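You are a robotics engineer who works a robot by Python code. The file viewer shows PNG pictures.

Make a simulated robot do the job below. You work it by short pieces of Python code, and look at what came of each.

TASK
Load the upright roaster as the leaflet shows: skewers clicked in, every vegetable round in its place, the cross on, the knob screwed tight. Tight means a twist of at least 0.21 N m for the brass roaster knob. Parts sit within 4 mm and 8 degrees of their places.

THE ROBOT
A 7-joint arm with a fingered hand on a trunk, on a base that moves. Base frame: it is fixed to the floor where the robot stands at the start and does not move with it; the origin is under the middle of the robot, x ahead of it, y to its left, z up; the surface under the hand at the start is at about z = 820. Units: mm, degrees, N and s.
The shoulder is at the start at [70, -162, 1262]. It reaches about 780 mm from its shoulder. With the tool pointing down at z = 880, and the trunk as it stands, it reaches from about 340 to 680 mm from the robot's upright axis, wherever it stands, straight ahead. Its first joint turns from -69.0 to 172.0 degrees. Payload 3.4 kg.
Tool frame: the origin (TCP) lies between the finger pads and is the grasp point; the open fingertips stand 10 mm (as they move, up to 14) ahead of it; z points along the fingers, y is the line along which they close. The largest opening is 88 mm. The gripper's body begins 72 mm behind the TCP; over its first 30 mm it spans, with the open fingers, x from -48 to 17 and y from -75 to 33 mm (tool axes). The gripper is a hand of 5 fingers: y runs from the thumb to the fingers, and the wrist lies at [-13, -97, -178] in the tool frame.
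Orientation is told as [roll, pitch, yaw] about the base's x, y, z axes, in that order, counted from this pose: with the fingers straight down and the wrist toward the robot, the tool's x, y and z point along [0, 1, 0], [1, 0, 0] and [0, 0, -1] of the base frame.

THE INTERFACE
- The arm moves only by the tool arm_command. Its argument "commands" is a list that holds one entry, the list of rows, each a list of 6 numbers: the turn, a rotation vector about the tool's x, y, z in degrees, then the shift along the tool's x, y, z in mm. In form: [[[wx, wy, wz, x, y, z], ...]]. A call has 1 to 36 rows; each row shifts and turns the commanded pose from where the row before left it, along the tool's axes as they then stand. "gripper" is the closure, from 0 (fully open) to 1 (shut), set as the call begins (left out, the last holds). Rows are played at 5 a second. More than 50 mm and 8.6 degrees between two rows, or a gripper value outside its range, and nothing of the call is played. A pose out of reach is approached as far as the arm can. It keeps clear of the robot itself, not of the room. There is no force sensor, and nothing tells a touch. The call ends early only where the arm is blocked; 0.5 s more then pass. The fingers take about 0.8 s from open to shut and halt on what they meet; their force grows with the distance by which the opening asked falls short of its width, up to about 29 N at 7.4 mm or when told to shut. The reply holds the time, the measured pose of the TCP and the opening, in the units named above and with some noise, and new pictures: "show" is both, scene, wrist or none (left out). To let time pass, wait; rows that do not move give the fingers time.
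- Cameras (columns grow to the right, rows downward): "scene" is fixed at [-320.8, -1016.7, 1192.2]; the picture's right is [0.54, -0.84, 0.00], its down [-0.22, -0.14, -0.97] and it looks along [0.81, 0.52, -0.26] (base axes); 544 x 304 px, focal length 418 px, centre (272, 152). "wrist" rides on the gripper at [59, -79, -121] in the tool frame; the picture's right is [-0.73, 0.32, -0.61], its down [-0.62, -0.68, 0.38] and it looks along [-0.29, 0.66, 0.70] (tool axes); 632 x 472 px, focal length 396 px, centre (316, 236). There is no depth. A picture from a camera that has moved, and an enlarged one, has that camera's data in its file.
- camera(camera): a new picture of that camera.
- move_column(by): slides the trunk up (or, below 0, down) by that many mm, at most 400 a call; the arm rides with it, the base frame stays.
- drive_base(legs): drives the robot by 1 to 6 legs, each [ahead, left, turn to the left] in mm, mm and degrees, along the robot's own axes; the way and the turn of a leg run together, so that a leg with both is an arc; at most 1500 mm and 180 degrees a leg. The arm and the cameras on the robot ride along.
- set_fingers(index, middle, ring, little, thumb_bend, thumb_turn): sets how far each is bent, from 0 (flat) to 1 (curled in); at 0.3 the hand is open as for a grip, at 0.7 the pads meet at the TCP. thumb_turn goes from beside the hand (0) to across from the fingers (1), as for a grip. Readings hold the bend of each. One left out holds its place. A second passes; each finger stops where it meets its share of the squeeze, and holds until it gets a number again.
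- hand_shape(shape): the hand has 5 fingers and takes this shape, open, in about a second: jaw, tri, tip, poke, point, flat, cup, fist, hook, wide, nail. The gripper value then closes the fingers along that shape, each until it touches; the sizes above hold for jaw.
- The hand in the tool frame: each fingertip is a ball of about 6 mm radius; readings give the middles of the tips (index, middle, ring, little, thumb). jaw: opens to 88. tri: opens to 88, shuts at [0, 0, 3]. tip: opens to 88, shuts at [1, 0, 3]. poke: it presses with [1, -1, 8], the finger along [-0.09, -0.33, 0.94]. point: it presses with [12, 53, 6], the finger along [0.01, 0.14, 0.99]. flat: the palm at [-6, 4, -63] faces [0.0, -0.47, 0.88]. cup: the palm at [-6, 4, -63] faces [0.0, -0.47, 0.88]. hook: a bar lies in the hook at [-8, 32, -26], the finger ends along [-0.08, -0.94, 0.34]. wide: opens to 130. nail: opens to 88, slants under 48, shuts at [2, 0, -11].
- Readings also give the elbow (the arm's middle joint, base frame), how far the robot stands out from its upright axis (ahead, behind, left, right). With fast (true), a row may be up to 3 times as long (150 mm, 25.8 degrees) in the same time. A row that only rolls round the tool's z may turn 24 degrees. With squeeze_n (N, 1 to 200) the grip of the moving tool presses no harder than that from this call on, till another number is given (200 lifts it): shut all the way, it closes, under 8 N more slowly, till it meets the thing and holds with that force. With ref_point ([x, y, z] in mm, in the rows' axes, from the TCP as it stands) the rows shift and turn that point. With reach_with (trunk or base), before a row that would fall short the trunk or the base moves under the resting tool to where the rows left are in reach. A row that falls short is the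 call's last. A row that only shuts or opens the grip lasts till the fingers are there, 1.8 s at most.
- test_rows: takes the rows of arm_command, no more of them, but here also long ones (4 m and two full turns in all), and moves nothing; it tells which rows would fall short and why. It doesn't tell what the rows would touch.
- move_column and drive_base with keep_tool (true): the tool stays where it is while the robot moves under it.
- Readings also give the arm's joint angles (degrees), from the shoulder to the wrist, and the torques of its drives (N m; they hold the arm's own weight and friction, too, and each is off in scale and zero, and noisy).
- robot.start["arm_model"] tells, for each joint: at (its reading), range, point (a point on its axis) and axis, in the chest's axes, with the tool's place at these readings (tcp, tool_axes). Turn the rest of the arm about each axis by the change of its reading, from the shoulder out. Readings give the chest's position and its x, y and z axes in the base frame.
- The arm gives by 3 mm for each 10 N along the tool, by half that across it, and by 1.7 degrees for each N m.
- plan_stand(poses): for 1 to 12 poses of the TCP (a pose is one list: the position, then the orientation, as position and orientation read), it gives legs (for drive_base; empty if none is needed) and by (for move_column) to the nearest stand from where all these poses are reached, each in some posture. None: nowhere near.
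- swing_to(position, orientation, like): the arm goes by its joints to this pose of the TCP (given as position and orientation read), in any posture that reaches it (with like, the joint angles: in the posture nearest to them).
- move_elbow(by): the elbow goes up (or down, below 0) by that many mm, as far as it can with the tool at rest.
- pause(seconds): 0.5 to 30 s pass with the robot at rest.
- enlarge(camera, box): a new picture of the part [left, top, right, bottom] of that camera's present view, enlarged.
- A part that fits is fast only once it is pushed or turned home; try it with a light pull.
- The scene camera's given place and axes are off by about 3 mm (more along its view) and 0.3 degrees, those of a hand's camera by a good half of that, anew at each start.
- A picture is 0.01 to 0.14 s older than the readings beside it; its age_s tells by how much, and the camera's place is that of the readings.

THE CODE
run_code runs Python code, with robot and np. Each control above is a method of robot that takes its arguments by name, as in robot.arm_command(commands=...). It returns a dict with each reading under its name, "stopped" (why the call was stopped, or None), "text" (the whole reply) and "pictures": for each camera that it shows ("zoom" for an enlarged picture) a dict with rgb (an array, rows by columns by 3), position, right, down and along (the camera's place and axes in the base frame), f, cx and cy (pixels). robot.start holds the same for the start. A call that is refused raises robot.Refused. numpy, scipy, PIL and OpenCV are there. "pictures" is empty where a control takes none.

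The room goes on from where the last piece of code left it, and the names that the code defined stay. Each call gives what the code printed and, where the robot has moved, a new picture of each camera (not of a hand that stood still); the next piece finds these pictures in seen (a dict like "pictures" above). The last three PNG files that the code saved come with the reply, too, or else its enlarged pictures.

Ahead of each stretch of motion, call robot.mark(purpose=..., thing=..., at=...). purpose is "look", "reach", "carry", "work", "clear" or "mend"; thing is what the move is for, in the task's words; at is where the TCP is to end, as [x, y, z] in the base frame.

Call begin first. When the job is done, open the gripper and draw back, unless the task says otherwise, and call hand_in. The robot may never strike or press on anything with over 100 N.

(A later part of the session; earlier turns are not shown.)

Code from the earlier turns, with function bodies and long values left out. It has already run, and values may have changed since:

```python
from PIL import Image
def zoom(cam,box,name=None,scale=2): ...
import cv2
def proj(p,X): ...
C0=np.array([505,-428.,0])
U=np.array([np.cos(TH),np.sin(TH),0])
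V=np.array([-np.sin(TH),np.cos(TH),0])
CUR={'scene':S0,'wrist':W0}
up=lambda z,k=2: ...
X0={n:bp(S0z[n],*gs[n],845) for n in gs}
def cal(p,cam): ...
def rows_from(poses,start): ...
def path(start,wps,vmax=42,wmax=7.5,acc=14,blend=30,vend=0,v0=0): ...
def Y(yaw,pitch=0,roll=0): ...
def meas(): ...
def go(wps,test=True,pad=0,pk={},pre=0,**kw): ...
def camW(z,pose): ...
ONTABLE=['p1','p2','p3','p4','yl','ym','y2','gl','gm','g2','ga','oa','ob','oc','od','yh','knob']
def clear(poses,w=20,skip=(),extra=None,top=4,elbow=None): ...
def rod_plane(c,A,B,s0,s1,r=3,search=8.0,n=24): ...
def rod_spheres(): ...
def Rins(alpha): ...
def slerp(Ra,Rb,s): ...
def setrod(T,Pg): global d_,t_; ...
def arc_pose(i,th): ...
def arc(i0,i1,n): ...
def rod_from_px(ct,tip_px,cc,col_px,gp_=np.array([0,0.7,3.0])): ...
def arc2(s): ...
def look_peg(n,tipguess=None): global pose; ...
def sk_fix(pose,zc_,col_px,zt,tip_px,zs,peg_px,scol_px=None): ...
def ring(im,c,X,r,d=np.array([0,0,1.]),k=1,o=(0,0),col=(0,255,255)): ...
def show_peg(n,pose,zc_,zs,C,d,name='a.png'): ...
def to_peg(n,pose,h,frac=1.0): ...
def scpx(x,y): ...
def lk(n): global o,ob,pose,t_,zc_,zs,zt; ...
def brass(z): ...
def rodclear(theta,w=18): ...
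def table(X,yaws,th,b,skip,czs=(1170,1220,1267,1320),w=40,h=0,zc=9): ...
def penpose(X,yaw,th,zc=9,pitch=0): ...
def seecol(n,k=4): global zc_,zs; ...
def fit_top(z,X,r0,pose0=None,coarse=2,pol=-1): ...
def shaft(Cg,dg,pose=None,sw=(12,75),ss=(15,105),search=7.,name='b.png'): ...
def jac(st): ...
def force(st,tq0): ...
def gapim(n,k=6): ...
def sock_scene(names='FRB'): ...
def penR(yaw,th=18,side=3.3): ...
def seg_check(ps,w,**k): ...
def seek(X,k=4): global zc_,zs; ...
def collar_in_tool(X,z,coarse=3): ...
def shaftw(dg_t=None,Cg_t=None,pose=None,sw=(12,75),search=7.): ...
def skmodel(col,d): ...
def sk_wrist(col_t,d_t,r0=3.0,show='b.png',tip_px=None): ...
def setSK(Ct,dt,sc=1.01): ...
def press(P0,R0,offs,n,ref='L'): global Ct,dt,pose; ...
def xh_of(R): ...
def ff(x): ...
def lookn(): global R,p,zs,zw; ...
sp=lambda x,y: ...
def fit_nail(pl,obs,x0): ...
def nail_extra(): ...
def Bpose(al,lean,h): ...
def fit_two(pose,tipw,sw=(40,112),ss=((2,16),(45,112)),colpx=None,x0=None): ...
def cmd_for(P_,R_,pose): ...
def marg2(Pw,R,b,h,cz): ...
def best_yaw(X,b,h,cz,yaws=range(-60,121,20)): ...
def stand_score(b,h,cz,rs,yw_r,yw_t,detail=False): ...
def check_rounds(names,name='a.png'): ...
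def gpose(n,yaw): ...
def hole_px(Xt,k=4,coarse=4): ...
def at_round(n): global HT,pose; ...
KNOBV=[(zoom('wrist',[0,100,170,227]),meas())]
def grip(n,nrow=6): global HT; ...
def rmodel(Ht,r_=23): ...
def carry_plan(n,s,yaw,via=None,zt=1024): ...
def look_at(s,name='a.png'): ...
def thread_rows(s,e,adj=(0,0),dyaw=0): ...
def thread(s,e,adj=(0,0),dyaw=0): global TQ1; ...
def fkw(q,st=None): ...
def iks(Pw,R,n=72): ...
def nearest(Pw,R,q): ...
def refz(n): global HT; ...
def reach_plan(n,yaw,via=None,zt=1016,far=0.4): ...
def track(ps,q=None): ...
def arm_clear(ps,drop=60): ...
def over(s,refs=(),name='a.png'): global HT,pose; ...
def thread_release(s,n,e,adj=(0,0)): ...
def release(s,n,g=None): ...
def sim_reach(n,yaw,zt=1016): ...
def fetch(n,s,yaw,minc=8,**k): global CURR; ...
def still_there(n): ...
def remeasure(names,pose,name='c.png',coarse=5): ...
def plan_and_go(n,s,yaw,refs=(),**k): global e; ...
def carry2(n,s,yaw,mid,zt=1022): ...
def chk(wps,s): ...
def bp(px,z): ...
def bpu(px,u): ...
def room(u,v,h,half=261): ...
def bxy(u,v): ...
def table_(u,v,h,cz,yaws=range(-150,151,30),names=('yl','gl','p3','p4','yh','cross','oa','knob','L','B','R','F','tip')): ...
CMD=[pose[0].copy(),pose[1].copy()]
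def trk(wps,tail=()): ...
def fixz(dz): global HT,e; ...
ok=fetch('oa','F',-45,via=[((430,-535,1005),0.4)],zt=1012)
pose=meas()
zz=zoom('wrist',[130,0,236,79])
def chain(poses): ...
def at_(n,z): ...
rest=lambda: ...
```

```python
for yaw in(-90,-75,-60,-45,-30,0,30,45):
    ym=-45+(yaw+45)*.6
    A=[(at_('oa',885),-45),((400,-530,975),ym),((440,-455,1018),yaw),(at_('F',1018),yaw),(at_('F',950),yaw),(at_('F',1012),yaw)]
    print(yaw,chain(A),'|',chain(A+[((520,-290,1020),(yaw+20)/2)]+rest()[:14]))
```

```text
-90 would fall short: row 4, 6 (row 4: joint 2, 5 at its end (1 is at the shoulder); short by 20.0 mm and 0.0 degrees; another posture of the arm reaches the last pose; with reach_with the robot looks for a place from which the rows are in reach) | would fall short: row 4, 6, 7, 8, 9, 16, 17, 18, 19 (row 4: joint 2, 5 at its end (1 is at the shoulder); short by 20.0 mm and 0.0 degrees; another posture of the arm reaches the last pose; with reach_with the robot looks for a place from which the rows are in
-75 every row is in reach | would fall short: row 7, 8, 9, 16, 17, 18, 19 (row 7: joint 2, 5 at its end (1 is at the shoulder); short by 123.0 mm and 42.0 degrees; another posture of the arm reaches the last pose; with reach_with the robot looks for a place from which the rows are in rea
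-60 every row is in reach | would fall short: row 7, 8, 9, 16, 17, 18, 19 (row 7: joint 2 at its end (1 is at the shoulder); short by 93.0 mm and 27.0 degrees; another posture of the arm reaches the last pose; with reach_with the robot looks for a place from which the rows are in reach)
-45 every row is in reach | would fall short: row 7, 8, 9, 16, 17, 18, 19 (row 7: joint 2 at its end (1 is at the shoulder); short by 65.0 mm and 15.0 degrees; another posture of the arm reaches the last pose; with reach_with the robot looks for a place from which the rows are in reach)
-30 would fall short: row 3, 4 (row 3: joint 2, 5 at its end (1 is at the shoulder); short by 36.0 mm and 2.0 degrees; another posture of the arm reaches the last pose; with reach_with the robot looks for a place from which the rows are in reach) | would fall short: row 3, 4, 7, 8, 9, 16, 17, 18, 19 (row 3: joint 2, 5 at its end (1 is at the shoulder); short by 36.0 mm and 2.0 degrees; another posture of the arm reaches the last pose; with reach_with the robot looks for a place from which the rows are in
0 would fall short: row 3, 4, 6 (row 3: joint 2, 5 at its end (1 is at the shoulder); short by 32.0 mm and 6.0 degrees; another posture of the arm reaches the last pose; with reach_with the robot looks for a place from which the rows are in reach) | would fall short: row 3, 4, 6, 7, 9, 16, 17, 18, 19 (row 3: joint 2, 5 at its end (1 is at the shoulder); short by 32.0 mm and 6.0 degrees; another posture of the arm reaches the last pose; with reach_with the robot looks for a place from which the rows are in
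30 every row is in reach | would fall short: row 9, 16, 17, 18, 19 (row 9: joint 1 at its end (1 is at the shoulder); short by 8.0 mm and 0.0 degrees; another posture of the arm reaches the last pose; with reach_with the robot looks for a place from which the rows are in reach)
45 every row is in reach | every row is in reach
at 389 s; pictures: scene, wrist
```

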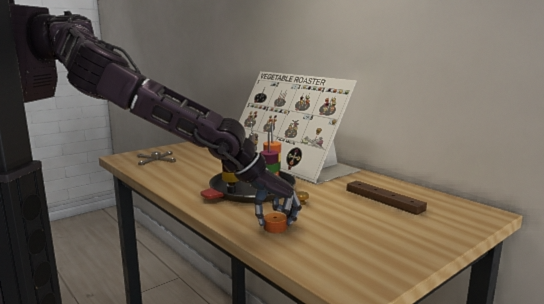

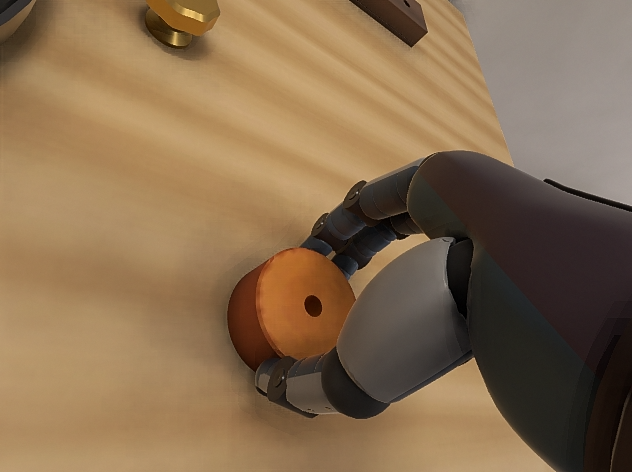

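```python
def chain2(wps,more):
    ps=path(CMD,wps)+[(np.array(p,float),Y(y)) for p,y in more];return len(ps),robot.test_rows(commands=[rows_from(ps,CMD)])['text'].split('\n')[0][:200]
for yaw in(40,48,56,65):
    w_=carry2('oa','F',yaw,[((390,-535,965),0.5),((432,-455,1018),0.92)],zt=1018);print(yaw);chk(w_,'F');trk(w_,[(w_[-1][0]-[0,0,z_],w_[-1][1]) for z_ in(20,40,54)])
    print(chain2(w_,[(at_('F',950),yaw),(at_('F',1012),yaw),((520,-290,1020),(yaw+20)/2)]+rest()[:14]))
```

```text
40
16 every row is in reach [('skF', (8.7, 57, (15, 0, 11))), ('post', (38.3, 54, (-7, 29, 3))), ('skR', (38.8, 42, (-7, 29, 3)))] [('post', (17.9, 3, (-35, 15, -48))), ('skL', (33.6, 3, (-7, 33, 3)))] (130, 'skF', 19, array([ 168., -346., 1201.]))
  end [  93.  144. -102.   93.  123.  -67.  -76.] q6 -73.0 -27.0 margin 0.0 j 2 elbow [ 163. -343. 1177.] max step 4.0
(33, 'would fall short: row 21, 28, 29, 30, 31 (row 21: joint 1 at its end (1 is at the shoulder); short by 8.0 mm and 0.0 degrees; another posture of the arm reaches the last pose; with reach_with the robo')
48
17 every row is in reach [('skF', (8.7, 62, (12, -8, 11))), ('skR', (39.8, 44, (-7, 30, -1))), ('post', (40.5, 62, (-11, 8, 11)))] [('post', (16.8, 3, (-35, 15, -48))), ('skL', (34.0, 3, (-7, 33, 3)))] (130, 'skF', 20, array([ 184., -352., 1213.]))
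  end [  95.  141. -102.   90.  123.  -74.  -83.] q6 -79.0 -27.0 margin 0.0 j 2 elbow [ 175. -348. 1171.] max step 5.0
(34, 'every row is in reach')
56
18 every row is in reach [('skF', (8.7, 67, (-4, 14, 11))), ('post', (40.9, 67, (-14, 0, 11))), ('skR', (40.9, 46, (-7, 33, -10)))] [('post', (17.5, 3, (-35, 15, -48))), ('skL', (35.4, 3, (-7, 33, 3)))] (124, 'skR', 21, array([ 195., -356., 1206.]))
  end [  89.  138. -104.   87.  130.  -74.  -93.] q6 -81.0 -27.0 margin 0.0 j 2 elbow [ 192. -355. 1194.] max step 5.0
(35, 'every row is in reach')
65
19 every row is in reach [('skF', (8.7, 72, (5, -14, 11))), ('post', (40.2, 72, (-14, 0, 11))), ('skR', (42.4, 49, (-7, 33, -10)))] [('post', (20.3, 3, (-35, 15, -48))), ('skL', (38.0, 3, (-7, 33, 3)))] (118, 'skR', 22, array([ 227., -362., 1241.]))
  end [  74.  132. -107.   84.  145.  -71. -110.] q6 -81.0 -27.0 margin 0.0 j 6 elbow [ 226. -361. 1241.] max step 4.0
(36, 'would fall short: row 24, 31, 32, 33, 34 (row 24: joint 1 at its end (1 is at the shoulder); short by 8.0 mm and 0.0 degrees; another posture of the arm reaches the last pose; with reach_with the robo')
at 389 s; pictures: scene, wrist
```

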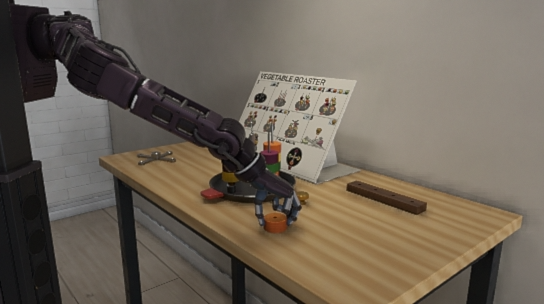

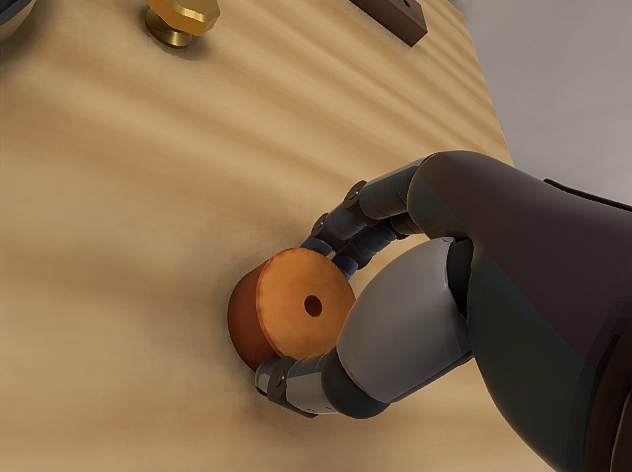

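```python
w_=carry2('oa','F',48,[((390,-535,965),0.5),((432,-455,1018),0.92)],zt=1018)
r=go(w_);print(r['fingertips'],r['elbow']);e=over('F',())
```

```text
t 393.1 n 17 at [ 447.05 -408.39 1005.18] [ 0.2   0.23 47.79] err [-0.94 -0.36  0.04 -0.04  0.3  -0.22] w 39.3 stop None q [79.8, 141.8, -95.9, 92.2, 135.2, -70.8, -84.8] cz 1200.8
[[8.3, 25.7, 3.0], [-7.4, 24.2, 3.1], [-20.7, -3.5, -53.6], [-32.0, -5.2, -59.2], [-0.1, -27.1, 1.8]] [174.8, -343.7, 1235.6]
hole in tool [ 0.65  0.14 -6.41] r 4.24 bottom-tip [-1.   -0.23  6.04]
at 393 s; pictures: scene, wrist, a.png
```

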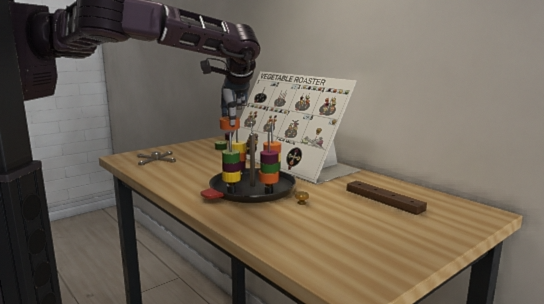

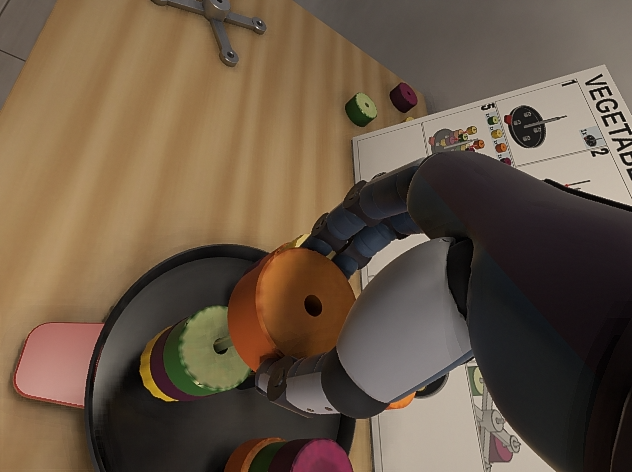

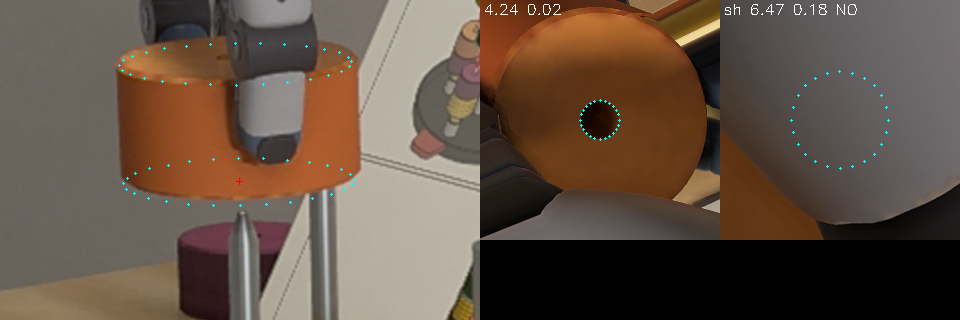

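```python
fixz(1.1)
print(thread_release('F','oa',e))
```

```text
[ 1.21 -0.62 -7.51] [-1.93 -0.42  7.14]
t 394.9 n 7 at [ 449.32 -406.85  948.66] [ 0.29  0.18 47.73] err [-0.59  0.76 -0.25  0.06  0.33 -0.27] w 39.2 stop None q [85.8, 139.8, -105.3, 90.7, 132.1, -65.9, -87.8] cz 1199.0
down 56 left to slide 1 F [ 1.56  1.39 -3.02] [[8.3, 25.7, 3.0], [-7.7, 24.0, 3.0], [-20.3, -4.0, -54.7], [-32.0, -5.2, -59.2], [-0.1, -27.1, 1.8]] [183.5, -351.8, 1205.7]
t 396.2 n 1 at [ 449.14 -406.82  948.57] [ 0.23  0.18 47.73] err [-0.78  0.79 -0.34  0.02  0.29 -0.27] w 53.3 stop None q [85.8, 139.8, -105.3, 90.7, 132.1, -65.9, -87.9] cz 1199.0
True
at 396 s; pictures: scene, wrist, b.png, a.png
```

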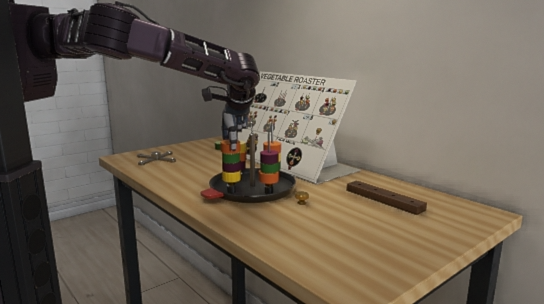

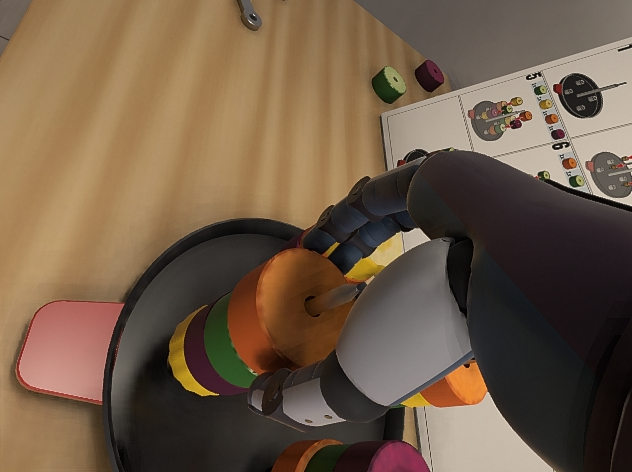

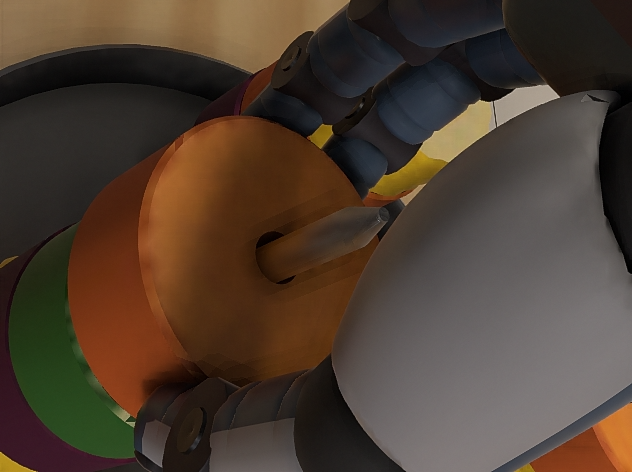

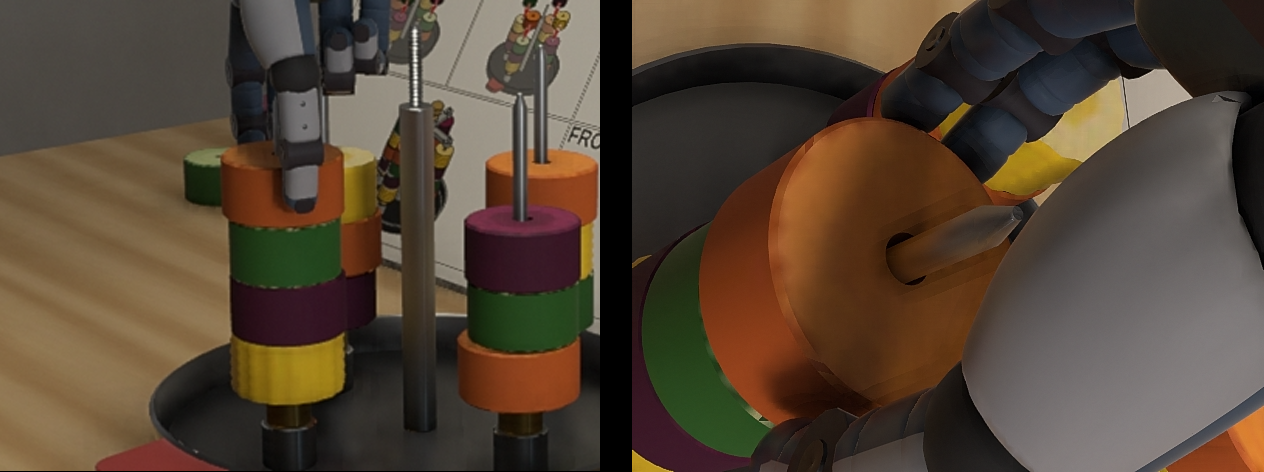

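```python
via=[((540,-305,1012),0.3),((690,-175,955),0.7)]
for yaw in (25,40):
    wps,Pg=reach_plan('gl',yaw,via=via,zt=1010);print(yaw,clear(path(CMD,wps,vmax=8,wmax=1.5),58,top=4,skip=('gl','table','skF')),arm_clear(path(CMD,wps),0));trk(wps)
    print(chain2(wps,rest()[2:16]))
```

```text
[('gl', (7.6, 54, (0, -36, 2))), ('table', (9.9, 54, (7, 36, 3))), ('leaflet', (20.4, 53, (-32, -3, -36))), ('skF', (26.1, 0, (0, -36, 2))), ('skL', (27.5, 0, (-7, 36, 3)))]
18 every row is in reach
25 [('post', (15.4, 0, (-35, 15, -44))), ('leaflet', (20.4, 61, (-32, -3, -36))), ('skL', (27.2, 7, (-7, 35, 3))), ('yh', (48.1, 62, (-7, 38, -10)))] (96, 'leaflet', 17, array([ 496., -282., 1134.]))
  end [ 54.  73. -81.  87.  63. -29.  27.] q6 -71.0 -29.0 margin 6.0 j 2 elbow [ 496. -282. 1134.] max step 19.0
(32, 'every row is in reach')
[('gl', (7.6, 54, (0, -36, 2))), ('table', (9.9, 54, (7, 36, 3))), ('leaflet', (21.0, 54, (0, -36, 2))), ('skF', (26.2, 0, (0, -36, 2))), ('skL', (28.3, 0, (-7, 36, 3)))]
18 every row is in reach
40 [('post', (15.4, 0, (-35, 15, -44))), ('leaflet', (21.5, 62, (0, -35, 2))), ('skL', (27.8, 7, (-7, 35, 3))), ('skR', (53.1, 0, (-32, -3, -36)))] (77, 'leaflet', 17, array([ 497., -279., 1128.]))
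  end [ 37.  70. -56.  80.  85. -35. -14.] q6 -71.0 -34.0 margin 6.0 j 2 elbow [ 488. -280. 1107.] max step 15.0
(32, 'every row is in reach')
at 396 s; pictures: scene, wrist
```

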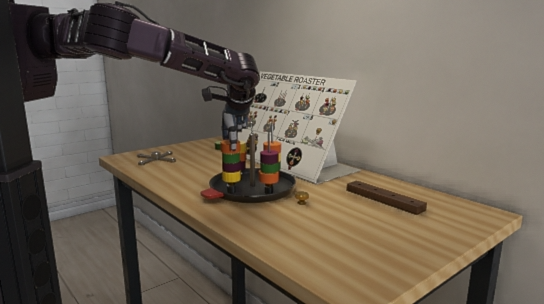

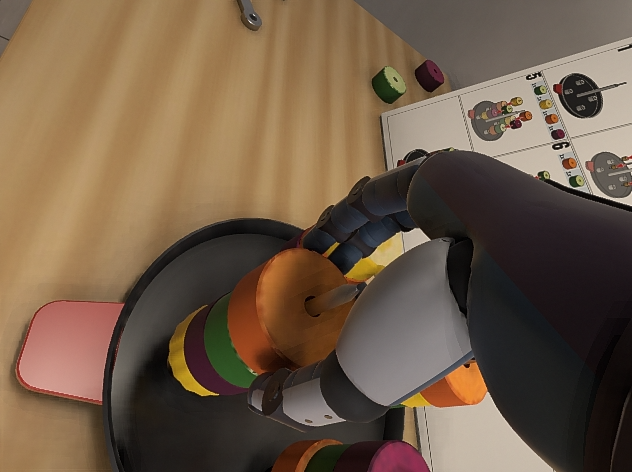

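```python
pose=meas();c=camW(CUR['wrist'],pose);im=CUR['wrist']['rgb'].copy()
def W3(u,v,z):return C0+u*U+v*V+[0,0,z]
for s_ in np.linspace(0,1,12):
    px=proj(c,W3(148+147*s_,340,821+267*s_));cv2.circle(im,tuple(int(round(a)) for a in px),2,(255,0,0),-1)
for v_ in np.linspace(0,340,12):
    px=proj(c,W3(148,v_,821));cv2.circle(im,tuple(int(round(a)) for a in px),2,(0,0,255),-1)
c2=cal(CUR['scene'],'scene');im2=up(CUR['scene'],3)[150:622,600:1232].copy()
for s_ in np.linspace(0,1,12):
    px=proj(c2,W3(148+147*s_,340,821+267*s_))*3+1-[600,150];cv2.circle(im2,tuple(int(round(a)) for a in px),2,(255,0,0),-1)
Image.fromarray(np.hstack([im,im2])).save('a.png')
```

```text
at 396 s; pictures: a.png
```

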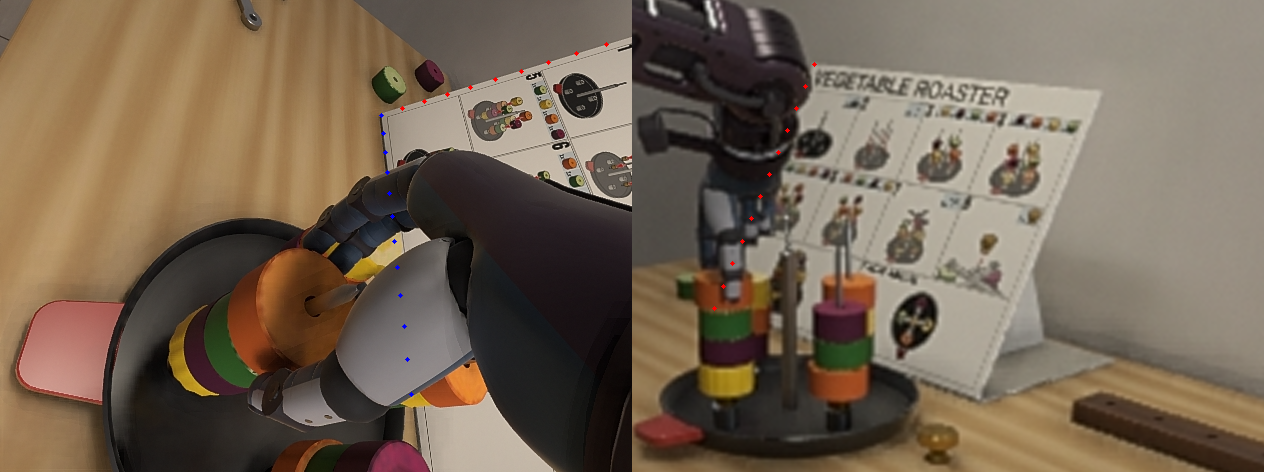

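```python
via=[((540,-305,1012),0.3),((685,-165,955),0.7)]
ok=fetch('gl','L',25,via=via,zt=1010);print(ok)
```

```text
[('gl', (7.6, 54, (0, -36, 2))), ('table', (9.9, 54, (7, 36, 3))), ('leaflet', (20.4, 53, (-32, -3, -36))), ('skF', (26.2, 0, (0, -36, 2))), ('skL', (27.5, 0, (-7, 36, 3)))]
18 every row is in reach
[('post', (15.4, 0, (-35, 15, -44))), ('leaflet', (20.4, 61, (-32, -3, -36))), ('skL', (27.2, 7, (-7, 35, 3)))] (96, 'leaflet', 17, array([ 494., -283., 1129.]))
gl scene hole off [-1.  0.] contrast 0.73
t 401.0 n 18 at [ 777.57 -103.35  837.62] [ 0.16  0.18 24.91] err [ 0.48 -0.11 -1.79  0.07  0.23 -0.09] w 61.3 stop None q [35.6, 70.8, -56.0, 87.2, 60.9, -35.7, 21.9] cz 1200.3
[484.7, -283.8, 1108.6]
gl hole in tool [ 0.22  0.32 -7.29] r 4.13 e 0.07
t 403.8 n 7 at [ 778.55 -103.98  838.44] [ 0.17  0.19 24.92] err [ 1.13 -0.8  -0.97  0.07  0.25 -0.08] w 34.8 stop None q [35.7, 70.8, -56.0, 87.0, 61.3, -35.8, 21.5] cz 1200.3
[[7.1, 22.9, 3.1], [-7.8, 21.8, 3.3], [-20.8, -4.9, -54.0], [-29.9, -5.2, -58.2], [0.4, -25.8, 3.2]] hole [ 1.37 -1.3  -7.29] r 4.11 e 0.07
hole [ 0.85 -0.6  -6.27]
True
at 404 s; pictures: scene, wrist, c.png
```

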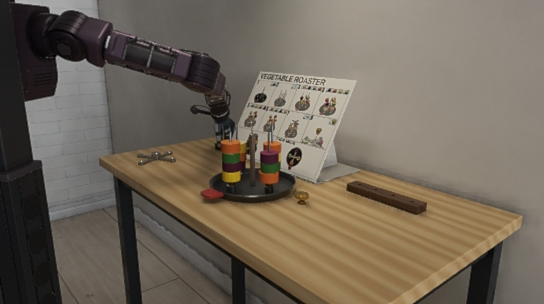

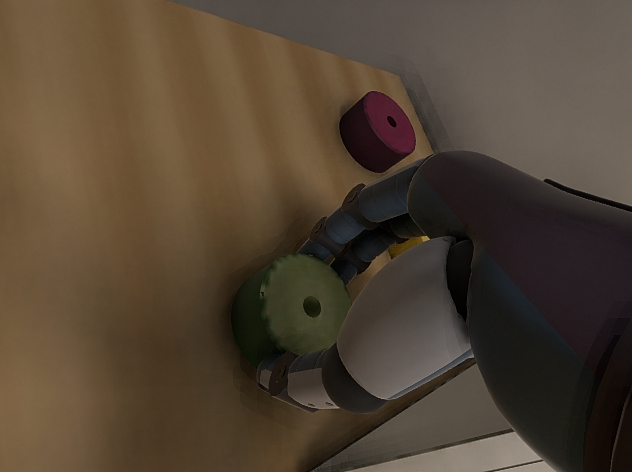

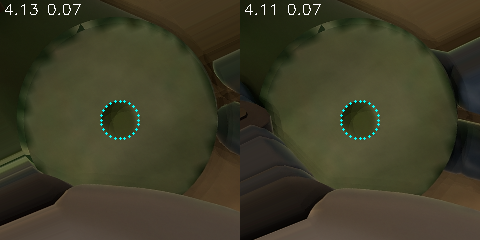

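```python
ONTABLE[:]=[k for k in ONTABLE if k!='gl']
for yaw in(5,20):
    w_=carry2('gl','L',yaw,[((680,-185,970),0.45),((570,-315,1020),0.85)],zt=1020);print(yaw);chk(w_,'L');trk(w_,[(w_[-1][0]-[0,0,z_],w_[-1][1]) for z_ in(20,40,54)])
    print(chain2(w_,[(at_('L',950),yaw),(at_('L',1012),yaw)]+rest()[7:]))
```

```text
5
14 every row is in reach [('skL', (8.7, 48, (-11, -9, 11))), ('leaflet', (24.3, 1, (-35, 15, -36))), ('post', (40.5, 48, (-11, -9, 11)))] [('post', (26.2, 3, (-32, -3, -36))), ('skF', (29.8, 3, (0, -38, -14)))] (99, 'leaflet', 0, array([ 484., -285., 1111.]))
  end [ 27. 130. -97. 113.  67.  16.  37.] q6 -41.0 26.0 margin 6.0 j 2 elbow [ 320. -325. 1357.] max step 10.0
(31, 'every row is in reach')
20
14 every row is in reach [('skL', (8.7, 48, (-3, 13, 11))), ('leaflet', (24.5, 1, (-35, 15, -36))), ('post', (40.0, 48, (-11, -9, 11)))] [('skF', (26.2, 3, (0, -38, -14))), ('post', (32.5, 2, (-32, -3, -36)))] (99, 'leaflet', 0, array([ 484., -285., 1111.]))
  end [  69.  134. -104.  106.  131.  -29.  -52.] q6 -41.0 -11.0 margin 9.0 j 2 elbow [ 224. -356. 1262.] max step 10.0
(31, 'every row is in reach')
at 404 s; pictures: scene, wrist
```

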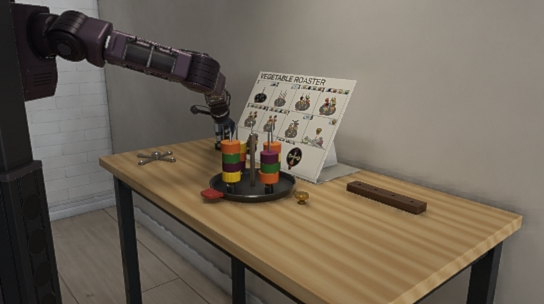

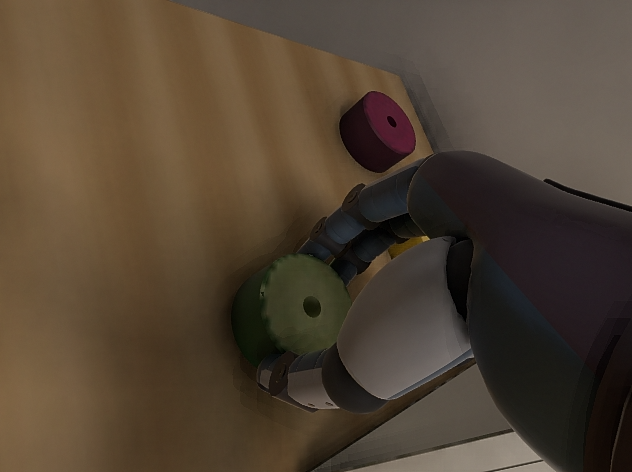

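```python
r=go(w_);print(r['fingertips'],r['elbow']);e=over('L',())
```

```text
t 407.7 n 14 at [ 531.24 -364.74 1004.34] [ 0.02  0.08 19.9 ] err [-0.05  0.26 -0.95 -0.01  0.08 -0.1 ] w 34.9 stop None q [70.4, 138.1, -93.4, 109.1, 124.0, -38.7, -41.8] cz 1200.4
[[7.2, 23.4, 2.8], [-7.1, 21.5, 4.1], [-21.0, -4.3, -55.4], [-31.1, -4.6, -59.1], [-0.6, -24.3, 2.2]] [205.0, -348.9, 1267.6]
hole in tool [ 0.39  0.07 -6.27] r 4.13 bottom-tip [0.71 0.06 5.05]
at 408 s; pictures: scene, wrist, a.png
```

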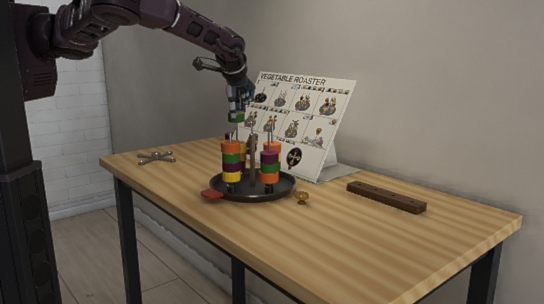

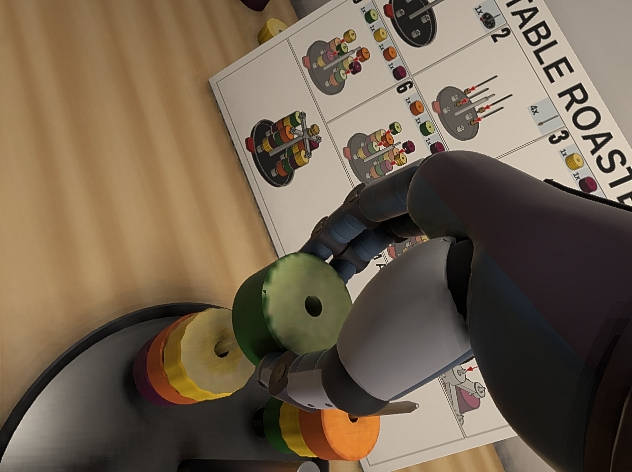

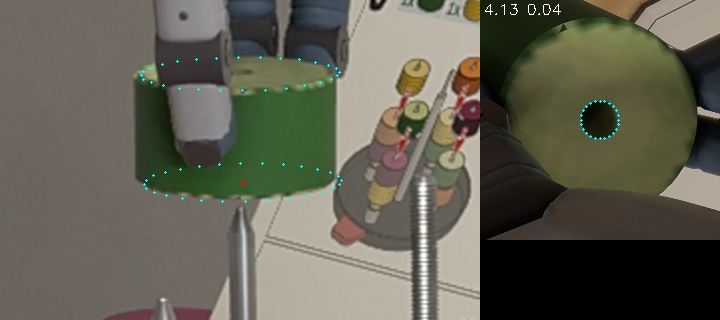

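```python
print(thread_release('L','gl',e+[0,0,0.3],adj=(0.5,-0.8)))
```

```text
t 409.4 n 7 at [ 530.05 -365.86  949.56] [ 0.01  0.06 19.86] err [-1.04  0.   -1.28 -0.01  0.06 -0.14] w 34.9 stop None q [75.3, 134.9, -104.1, 107.2, 121.3, -32.6, -44.9] cz 1200.4
down 54 left to slide 1 F [ 0.72  0.15 -1.38] [[7.2, 23.4, 2.8], [-7.1, 21.5, 4.1], [-21.0, -4.3, -55.4], [-31.1, -4.6, -59.1], [-0.6, -24.3, 2.2]] [212.0, -357.8, 1244.7]
t 410.8 n 1 at [ 529.85 -365.95  949.92] [ 0.    0.06 19.8 ] err [-1.24 -0.09 -0.92 -0.02  0.06 -0.21] w 51.0 stop None q [75.3, 134.9, -104.0, 107.2, 121.3, -32.6, -44.9] cz 1200.4
True
at 411 s; pictures: scene, wrist, b.png, a.png
```

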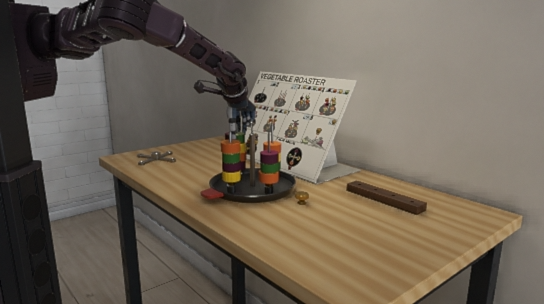

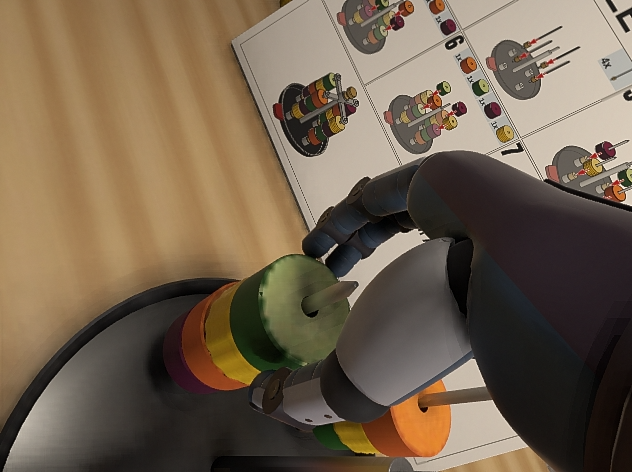

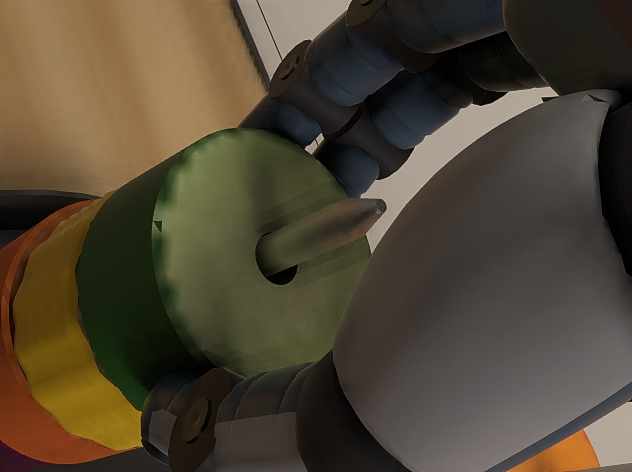

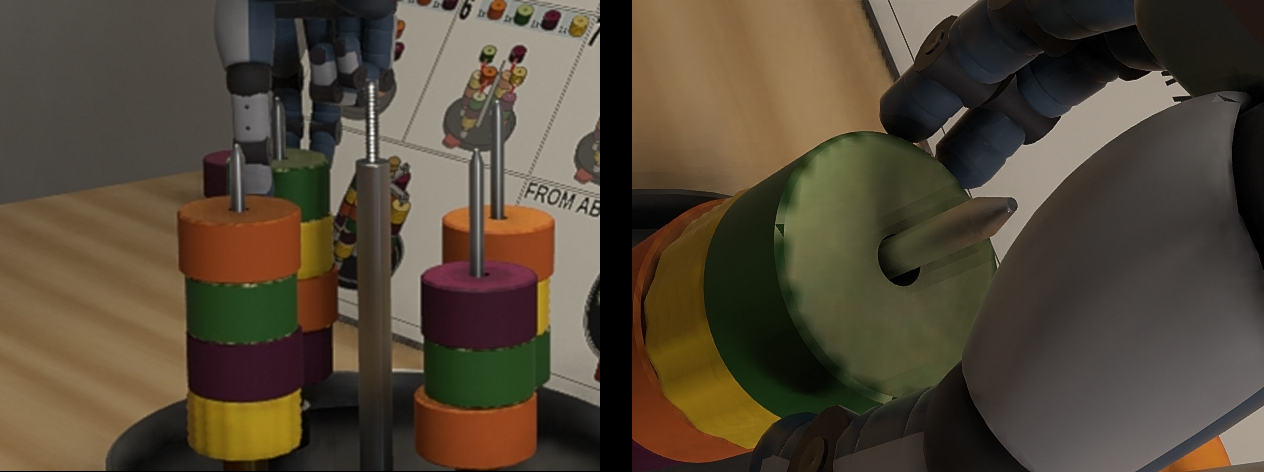

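```python
via=[((610,-250,1010),0.3),((760,-60,950),0.75)]
for yaw in (-12,-3,8):
    wps,Pg=reach_plan('p4',yaw,via=via,zt=1010);print(yaw,clear(path(CMD,wps,vmax=8,wmax=1.5),58,top=4,skip=('p4','table','skL')),arm_clear(path(CMD,wps),0));trk(wps)
    print(chain2(wps,rest()[10:]))
```

```text
[('p4', (7.6, 63, (0, -36, 2))), ('table', (9.9, 63, (7, 36, 3))), ('yh', (30.9, 63, (-33, 6, -36))), ('skL', (35.0, 0, (0, -36, 2))), ('wall', (62.6, 63, (-6, 42, -25)))]
19 every row is in reach
-12 [('skF', (26.6, 0, (0, -40, -14))), ('yh', (30.9, 71, (-33, 6, -36))), ('post', (31.7, 0, (-32, -3, -36))), ('skB', (47.4, 0, (-35, 15, -36)))] (104, 'leaflet', 18, array([ 560., -106., 1057.]))
  end [ 54.  34. -41.  42.  27. -54.  42.] q6 -79.0 -19.0 margin 2.0 j 6 elbow [ 561. -109. 1061.] max step 39.0
(31, 'every row is in reach')
[('p4', (7.6, 63, (0, -36, 2))), ('table', (9.9, 63, (7, 36, 3))), ('yh', (31.4, 63, (-32, -3, -36))), ('skL', (34.6, 0, (0, -36, 2))), ('wall', (62.9, 63, (-6, 42, -25)))]
19 every row is in reach
-3 [('skF', (26.6, 0, (0, -40, -14))), ('yh', (31.4, 71, (-32, -3, -36))), ('post', (31.7, 0, (-32, -3, -36))), ('skB', (47.4, 0, (-35, 15, -36)))] (89, 'leaflet', 18, array([ 566., -127., 1079.]))
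  end [ 53.  36. -41.  42.  35. -50.  30.] q6 -74.0 -16.0 margin 7.0 j 6 elbow [ 560. -118. 1062.] max step 42.0
(31, 'every row is in reach')
[('p4', (7.6, 63, (0, -36, 2))), ('table', (9.9, 63, (7, 36, 3))), ('yh', (32.7, 63, (-32, -3, -36))), ('skL', (34.1, 0, (0, -36, 2))), ('wall', (64.6, 63, (-6, 42, -25)))]
19 every row is in reach
8 [('skF', (26.6, 0, (0, -40, -14))), ('post', (31.7, 0, (-32, -3, -36))), ('yh', (32.7, 71, (-32, -3, -36))), ('skB', (47.4, 0, (-35, 15, -36)))] (71, 'leaflet', 18, array([ 568., -133., 1088.]))
  end [ 54.  37. -40.  40.  45. -47.  12.] q6 -63.0 19.0 margin 0.0 j 1 elbow [ 560. -123. 1065.] max step 114.0
(31, 'every row is in reach')
at 411 s; pictures: scene, wrist
```

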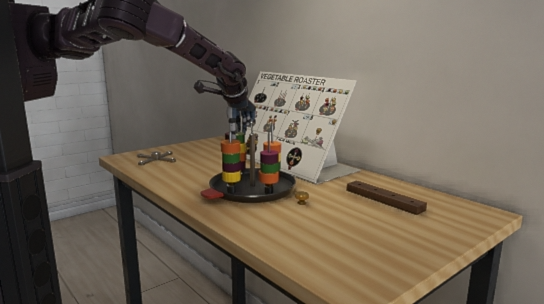

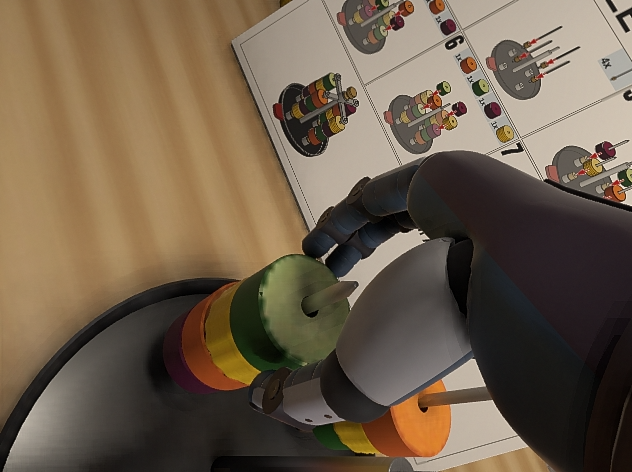

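```python
_st=still_there;still_there=lambda n:True
ok=fetch('p4','B',-3,via=via,zt=1010);print(ok)
```

```text
[('p4', (7.6, 63, (0, -36, 2))), ('table', (9.9, 63, (7, 36, 3))), ('yh', (31.4, 63, (-32, -3, -36))), ('skL', (34.6, 0, (0, -36, 2))), ('wall', (62.9, 63, (-6, 42, -25)))]
19 every row is in reach
[('skF', (26.6, 0, (0, -40, -14))), ('yh', (31.4, 71, (-32, -3, -36))), ('post', (31.7, 0, (-32, -3, -36)))] (89, 'leaflet', 18, array([ 566., -127., 1079.]))
t 415.6 n 19 at [907.99 -44.94 837.65] [-0.2   0.05 -2.82] err [ 0.56 -0.49 -1.76 -0.2   0.06  0.18] w 61.0 stop None q [55.0, 38.2, -49.3, 44.3, 39.2, -49.7, 34.3] cz 1198.9
[561.3, -126.4, 1065.0]
p4 hole in tool [ 0.14  0.6  -7.27] r 4.19 e 0.02
t 418.4 n 7 at [907.97 -45.35 837.53] [-0.22  0.13 -2.88] err [-0.06 -0.7  -1.88 -0.22  0.14  0.12] w 36.9 stop None q [55.0, 38.2, -49.3, 44.2, 39.2, -49.8, 34.2] cz 1198.9
[[8.4, 24.1, 2.4], [-7.2, 23.9, 2.3], [-21.9, -4.8, -53.6], [-31.7, -5.7, -58.1], [-0.3, -26.4, 3.0]] hole [ 0.74  0.11 -7.27] r 4.19 e 0.02
hole [ 0.42  0.54 -6.66]
True
at 418 s; pictures: scene, wrist, c.png
```

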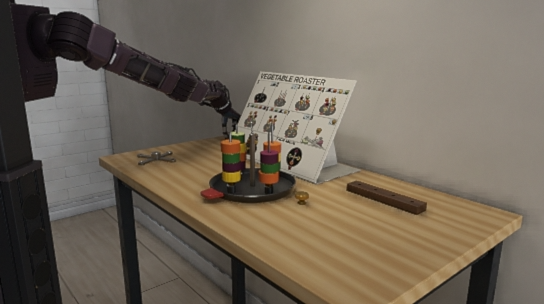

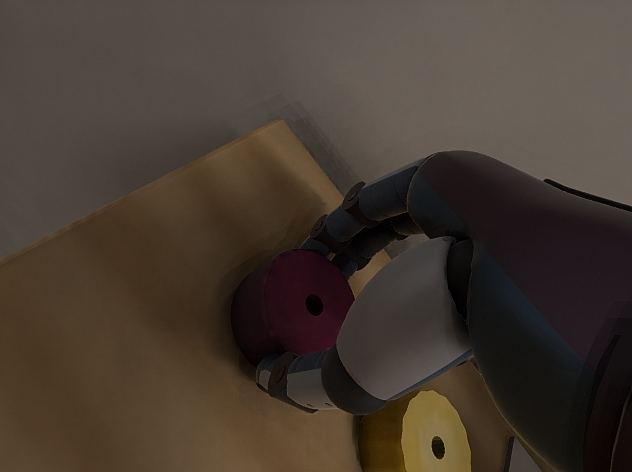

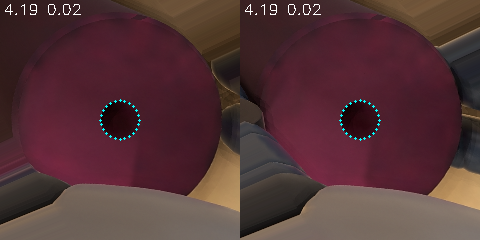

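```python
ONTABLE[:]=[k for k in ONTABLE if k!='p4']
pose=meas();out=remeasure(['yh'],pose);X0['yh']=out['yh'] if np.linalg.norm(out['yh']-X0['yh'])<4 else X0['yh']
for yaw in(-30,-15,0):
    w_=carry2('p4','B',yaw,[((745,-85,965),0.3),((625,-320,1020),0.8),((592,-400,1022),0.95)],zt=1020);print(yaw);chk(w_,'B');trk(w_,[(w_[-1][0]-[0,0,z_],w_[-1][1]) for z_ in(20,40,54)])
    print(chain2(w_,[(at_('B',950),yaw),(at_('B',1012),yaw)]+rest()[15:]))
```

```text
yh [-0.63  0.4 ] 4.2 0.04
-30
19 every row is in reach [('skB', (8.7, 73, (-4, 14, 11))), ('post', (27.7, 73, (0, -31, -3))), ('yh', (40.6, 0, (-14, 0, 11)))] [('post', (14.7, 3, (0, -38, -14))), ('skL', (34.3, 3, (0, -38, -14)))] (89, 'post', 22, array([ 414., -297., 1355.]))
  end [ 51. 126. -97. 102.  64. -18.  60.] q6 -77.0 -16.0 margin 4.0 j 6 elbow [ 288. -353. 1295.] max step 21.0
(28, 'every row is in reach')
-15
19 every row is in reach [('skB', (8.7, 73, (5, 14, 11))), ('post', (26.6, 73, (0, -31, -3))), ('yh', (40.6, 0, (-14, 0, 11)))] [('post', (12.9, 3, (0, -38, -14))), ('skL', (43.0, 3, (0, -38, -14)))] (89, 'post', 22, array([ 358., -328., 1337.]))
  end [ 109.  134. -104.   96.   75.  -54.    4.] q6 -74.0 -51.0 margin 7.0 j 6 elbow [ 226. -354. 1131.] max step 42.0
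(28, 'every row is in reach')
0
19 every row is in reach [('skB', (8.7, 73, (5, -13, 11))), ('post', (29.3, 73, (0, -31, -3))), ('yh', (40.6, 0, (-14, 0, 11)))] [('post', (17.1, 3, (0, -38, -14))), ('skR', (38.8, 3, (0, -33, 2)))] (90, 'leaflet', 0, array([ 564., -131., 1068.]))
  end [  86.  129. -104.   89.  109.  -38.  -25.] q6 -71.0 -37.0 margin 10.0 j 6 elbow [ 244. -365. 1205.] max step 15.0
(28, 'every row is in reach')
at 418 s; pictures: scene, wrist, c.png
```

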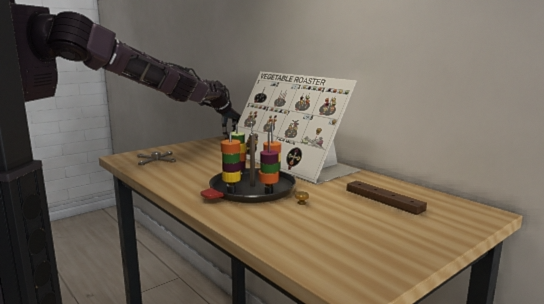

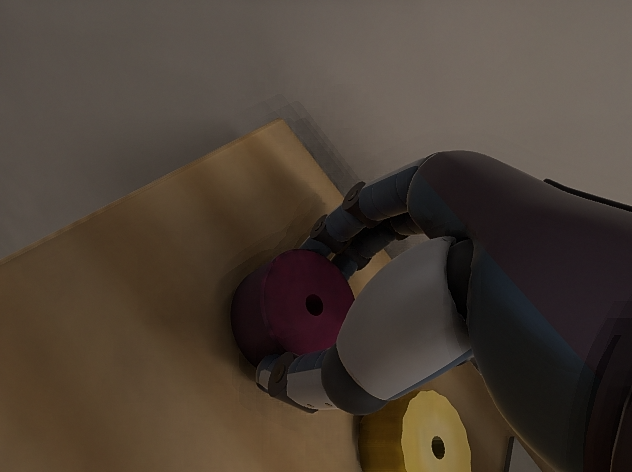

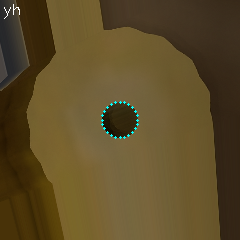

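```python
w_=carry2('p4','B',4,[((745,-85,965),0.3),((625,-320,1020),0.8),((592,-400,1022),0.95)],zt=1020);chk(w_,'B')
print(clear(path(CMD,w_,vmax=8,wmax=1.5),46,extra=rmodel(HT),top=7))
r=go(w_);print(r['fingertips'],r['elbow']);e=over('B',())
```

```text
19 every row is in reach [('skB', (8.7, 73, (12, -8, 11))), ('post', (30.6, 73, (0, -31, -3))), ('yh', (40.6, 0, (-14, 0, 11)))] [('post', (18.9, 3, (0, -38, -14))), ('skR', (37.4, 3, (0, -33, 2)))] (90, 'leaflet', 0, array([ 564., -131., 1068.]))
[('table', (5.9, 0, (-4, 14, 11))), ('skB', (8.7, 76, (12, -8, 11))), ('post', (30.6, 76, (0, -31, -3))), ('yh', (33.6, 0, (-14, 0, 11))), ('skL', (49.5, 66, (0, -29, 2))), ('skR', (61.1, 76, (0, -29, 2))), ('leaflet', (62.4, 16, (-35, 15, -36)))]
t 423.7 n 19 at [ 573.27 -449.12 1004.31] [0.11 0.03 4.07] err [ 0.1  -1.41 -0.6   0.11  0.04  0.08] w 36.7 stop None q [70.4, 129.4, -92.6, 89.6, 123.5, -39.4, -33.8] cz 1198.6
[[8.4, 24.1, 2.4], [-7.2, 23.9, 2.3], [-21.0, -4.8, -54.7], [-31.0, -4.0, -58.6], [1.0, -26.0, 2.6]] [245.0, -361.1, 1256.4]
resect [ 0.04  0.88 -0.15  0.01 -0.   -0.01] res [-0.17 -0.13]
hole in tool [ 0.12  0.73 -6.66] r 4.20 bottom-tip [ 0.32 -0.77  5.25]
at 424 s; pictures: scene, wrist, a.png
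```

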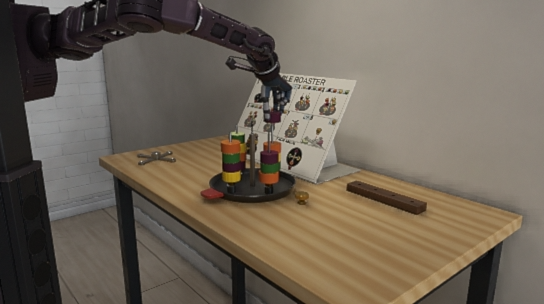

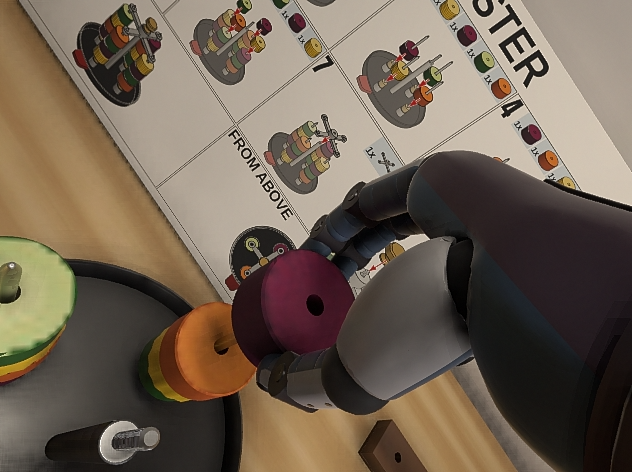

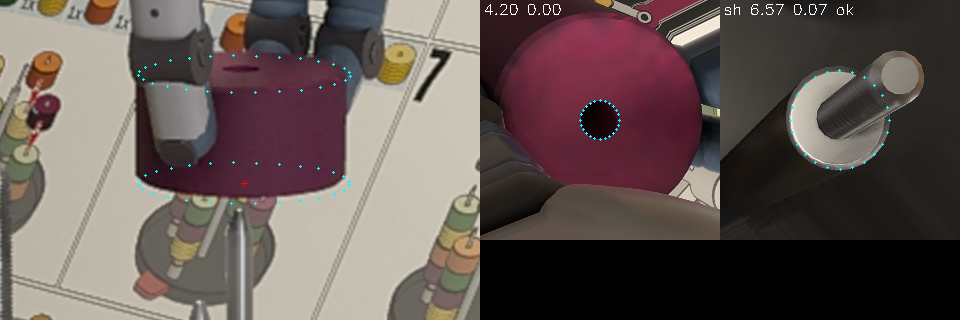

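```python
z7=zoom('wrist',[255,100,395,205]);Image.fromarray(z7['rgb']).save('c.png')
fixz(1.0)
print(thread_release('B','p4',e))
```

```text
[ 0.63  0.02 -7.66] [-0.41 -0.31  6.25]
t 425.4 n 7 at [ 573.05 -448.05  947.39] [0.09 0.03 4.16] err [-0.53 -0.65 -2.17  0.09  0.03  0.16] w 36.7 stop None q [76.6, 126.3, -103.8, 87.8, 122.9, -33.1, -37.1] cz 1198.6
down 55 left to slide 1 F [ 2.09  0.41 -2.76] [[8.4, 24.1, 2.4], [-7.2, 23.9, 2.3], [-21.0, -4.8, -54.7], [-31.0, -4.0, -58.6], [1.0, -26.0, 2.6]] [258.0, -368.5, 1228.9]
t 426.7 n 1 at [ 573.29 -448.17  948.07] [0.08 0.01 4.16] err [-0.29 -0.77 -1.49  0.07  0.02  0.16] w 55.4 stop None q [76.6, 126.3, -103.7, 87.8, 122.9, -33.1, -37.0] cz 1198.6
True
at 427 s; pictures: scene, wrist, c.png, b.png, a.png
```

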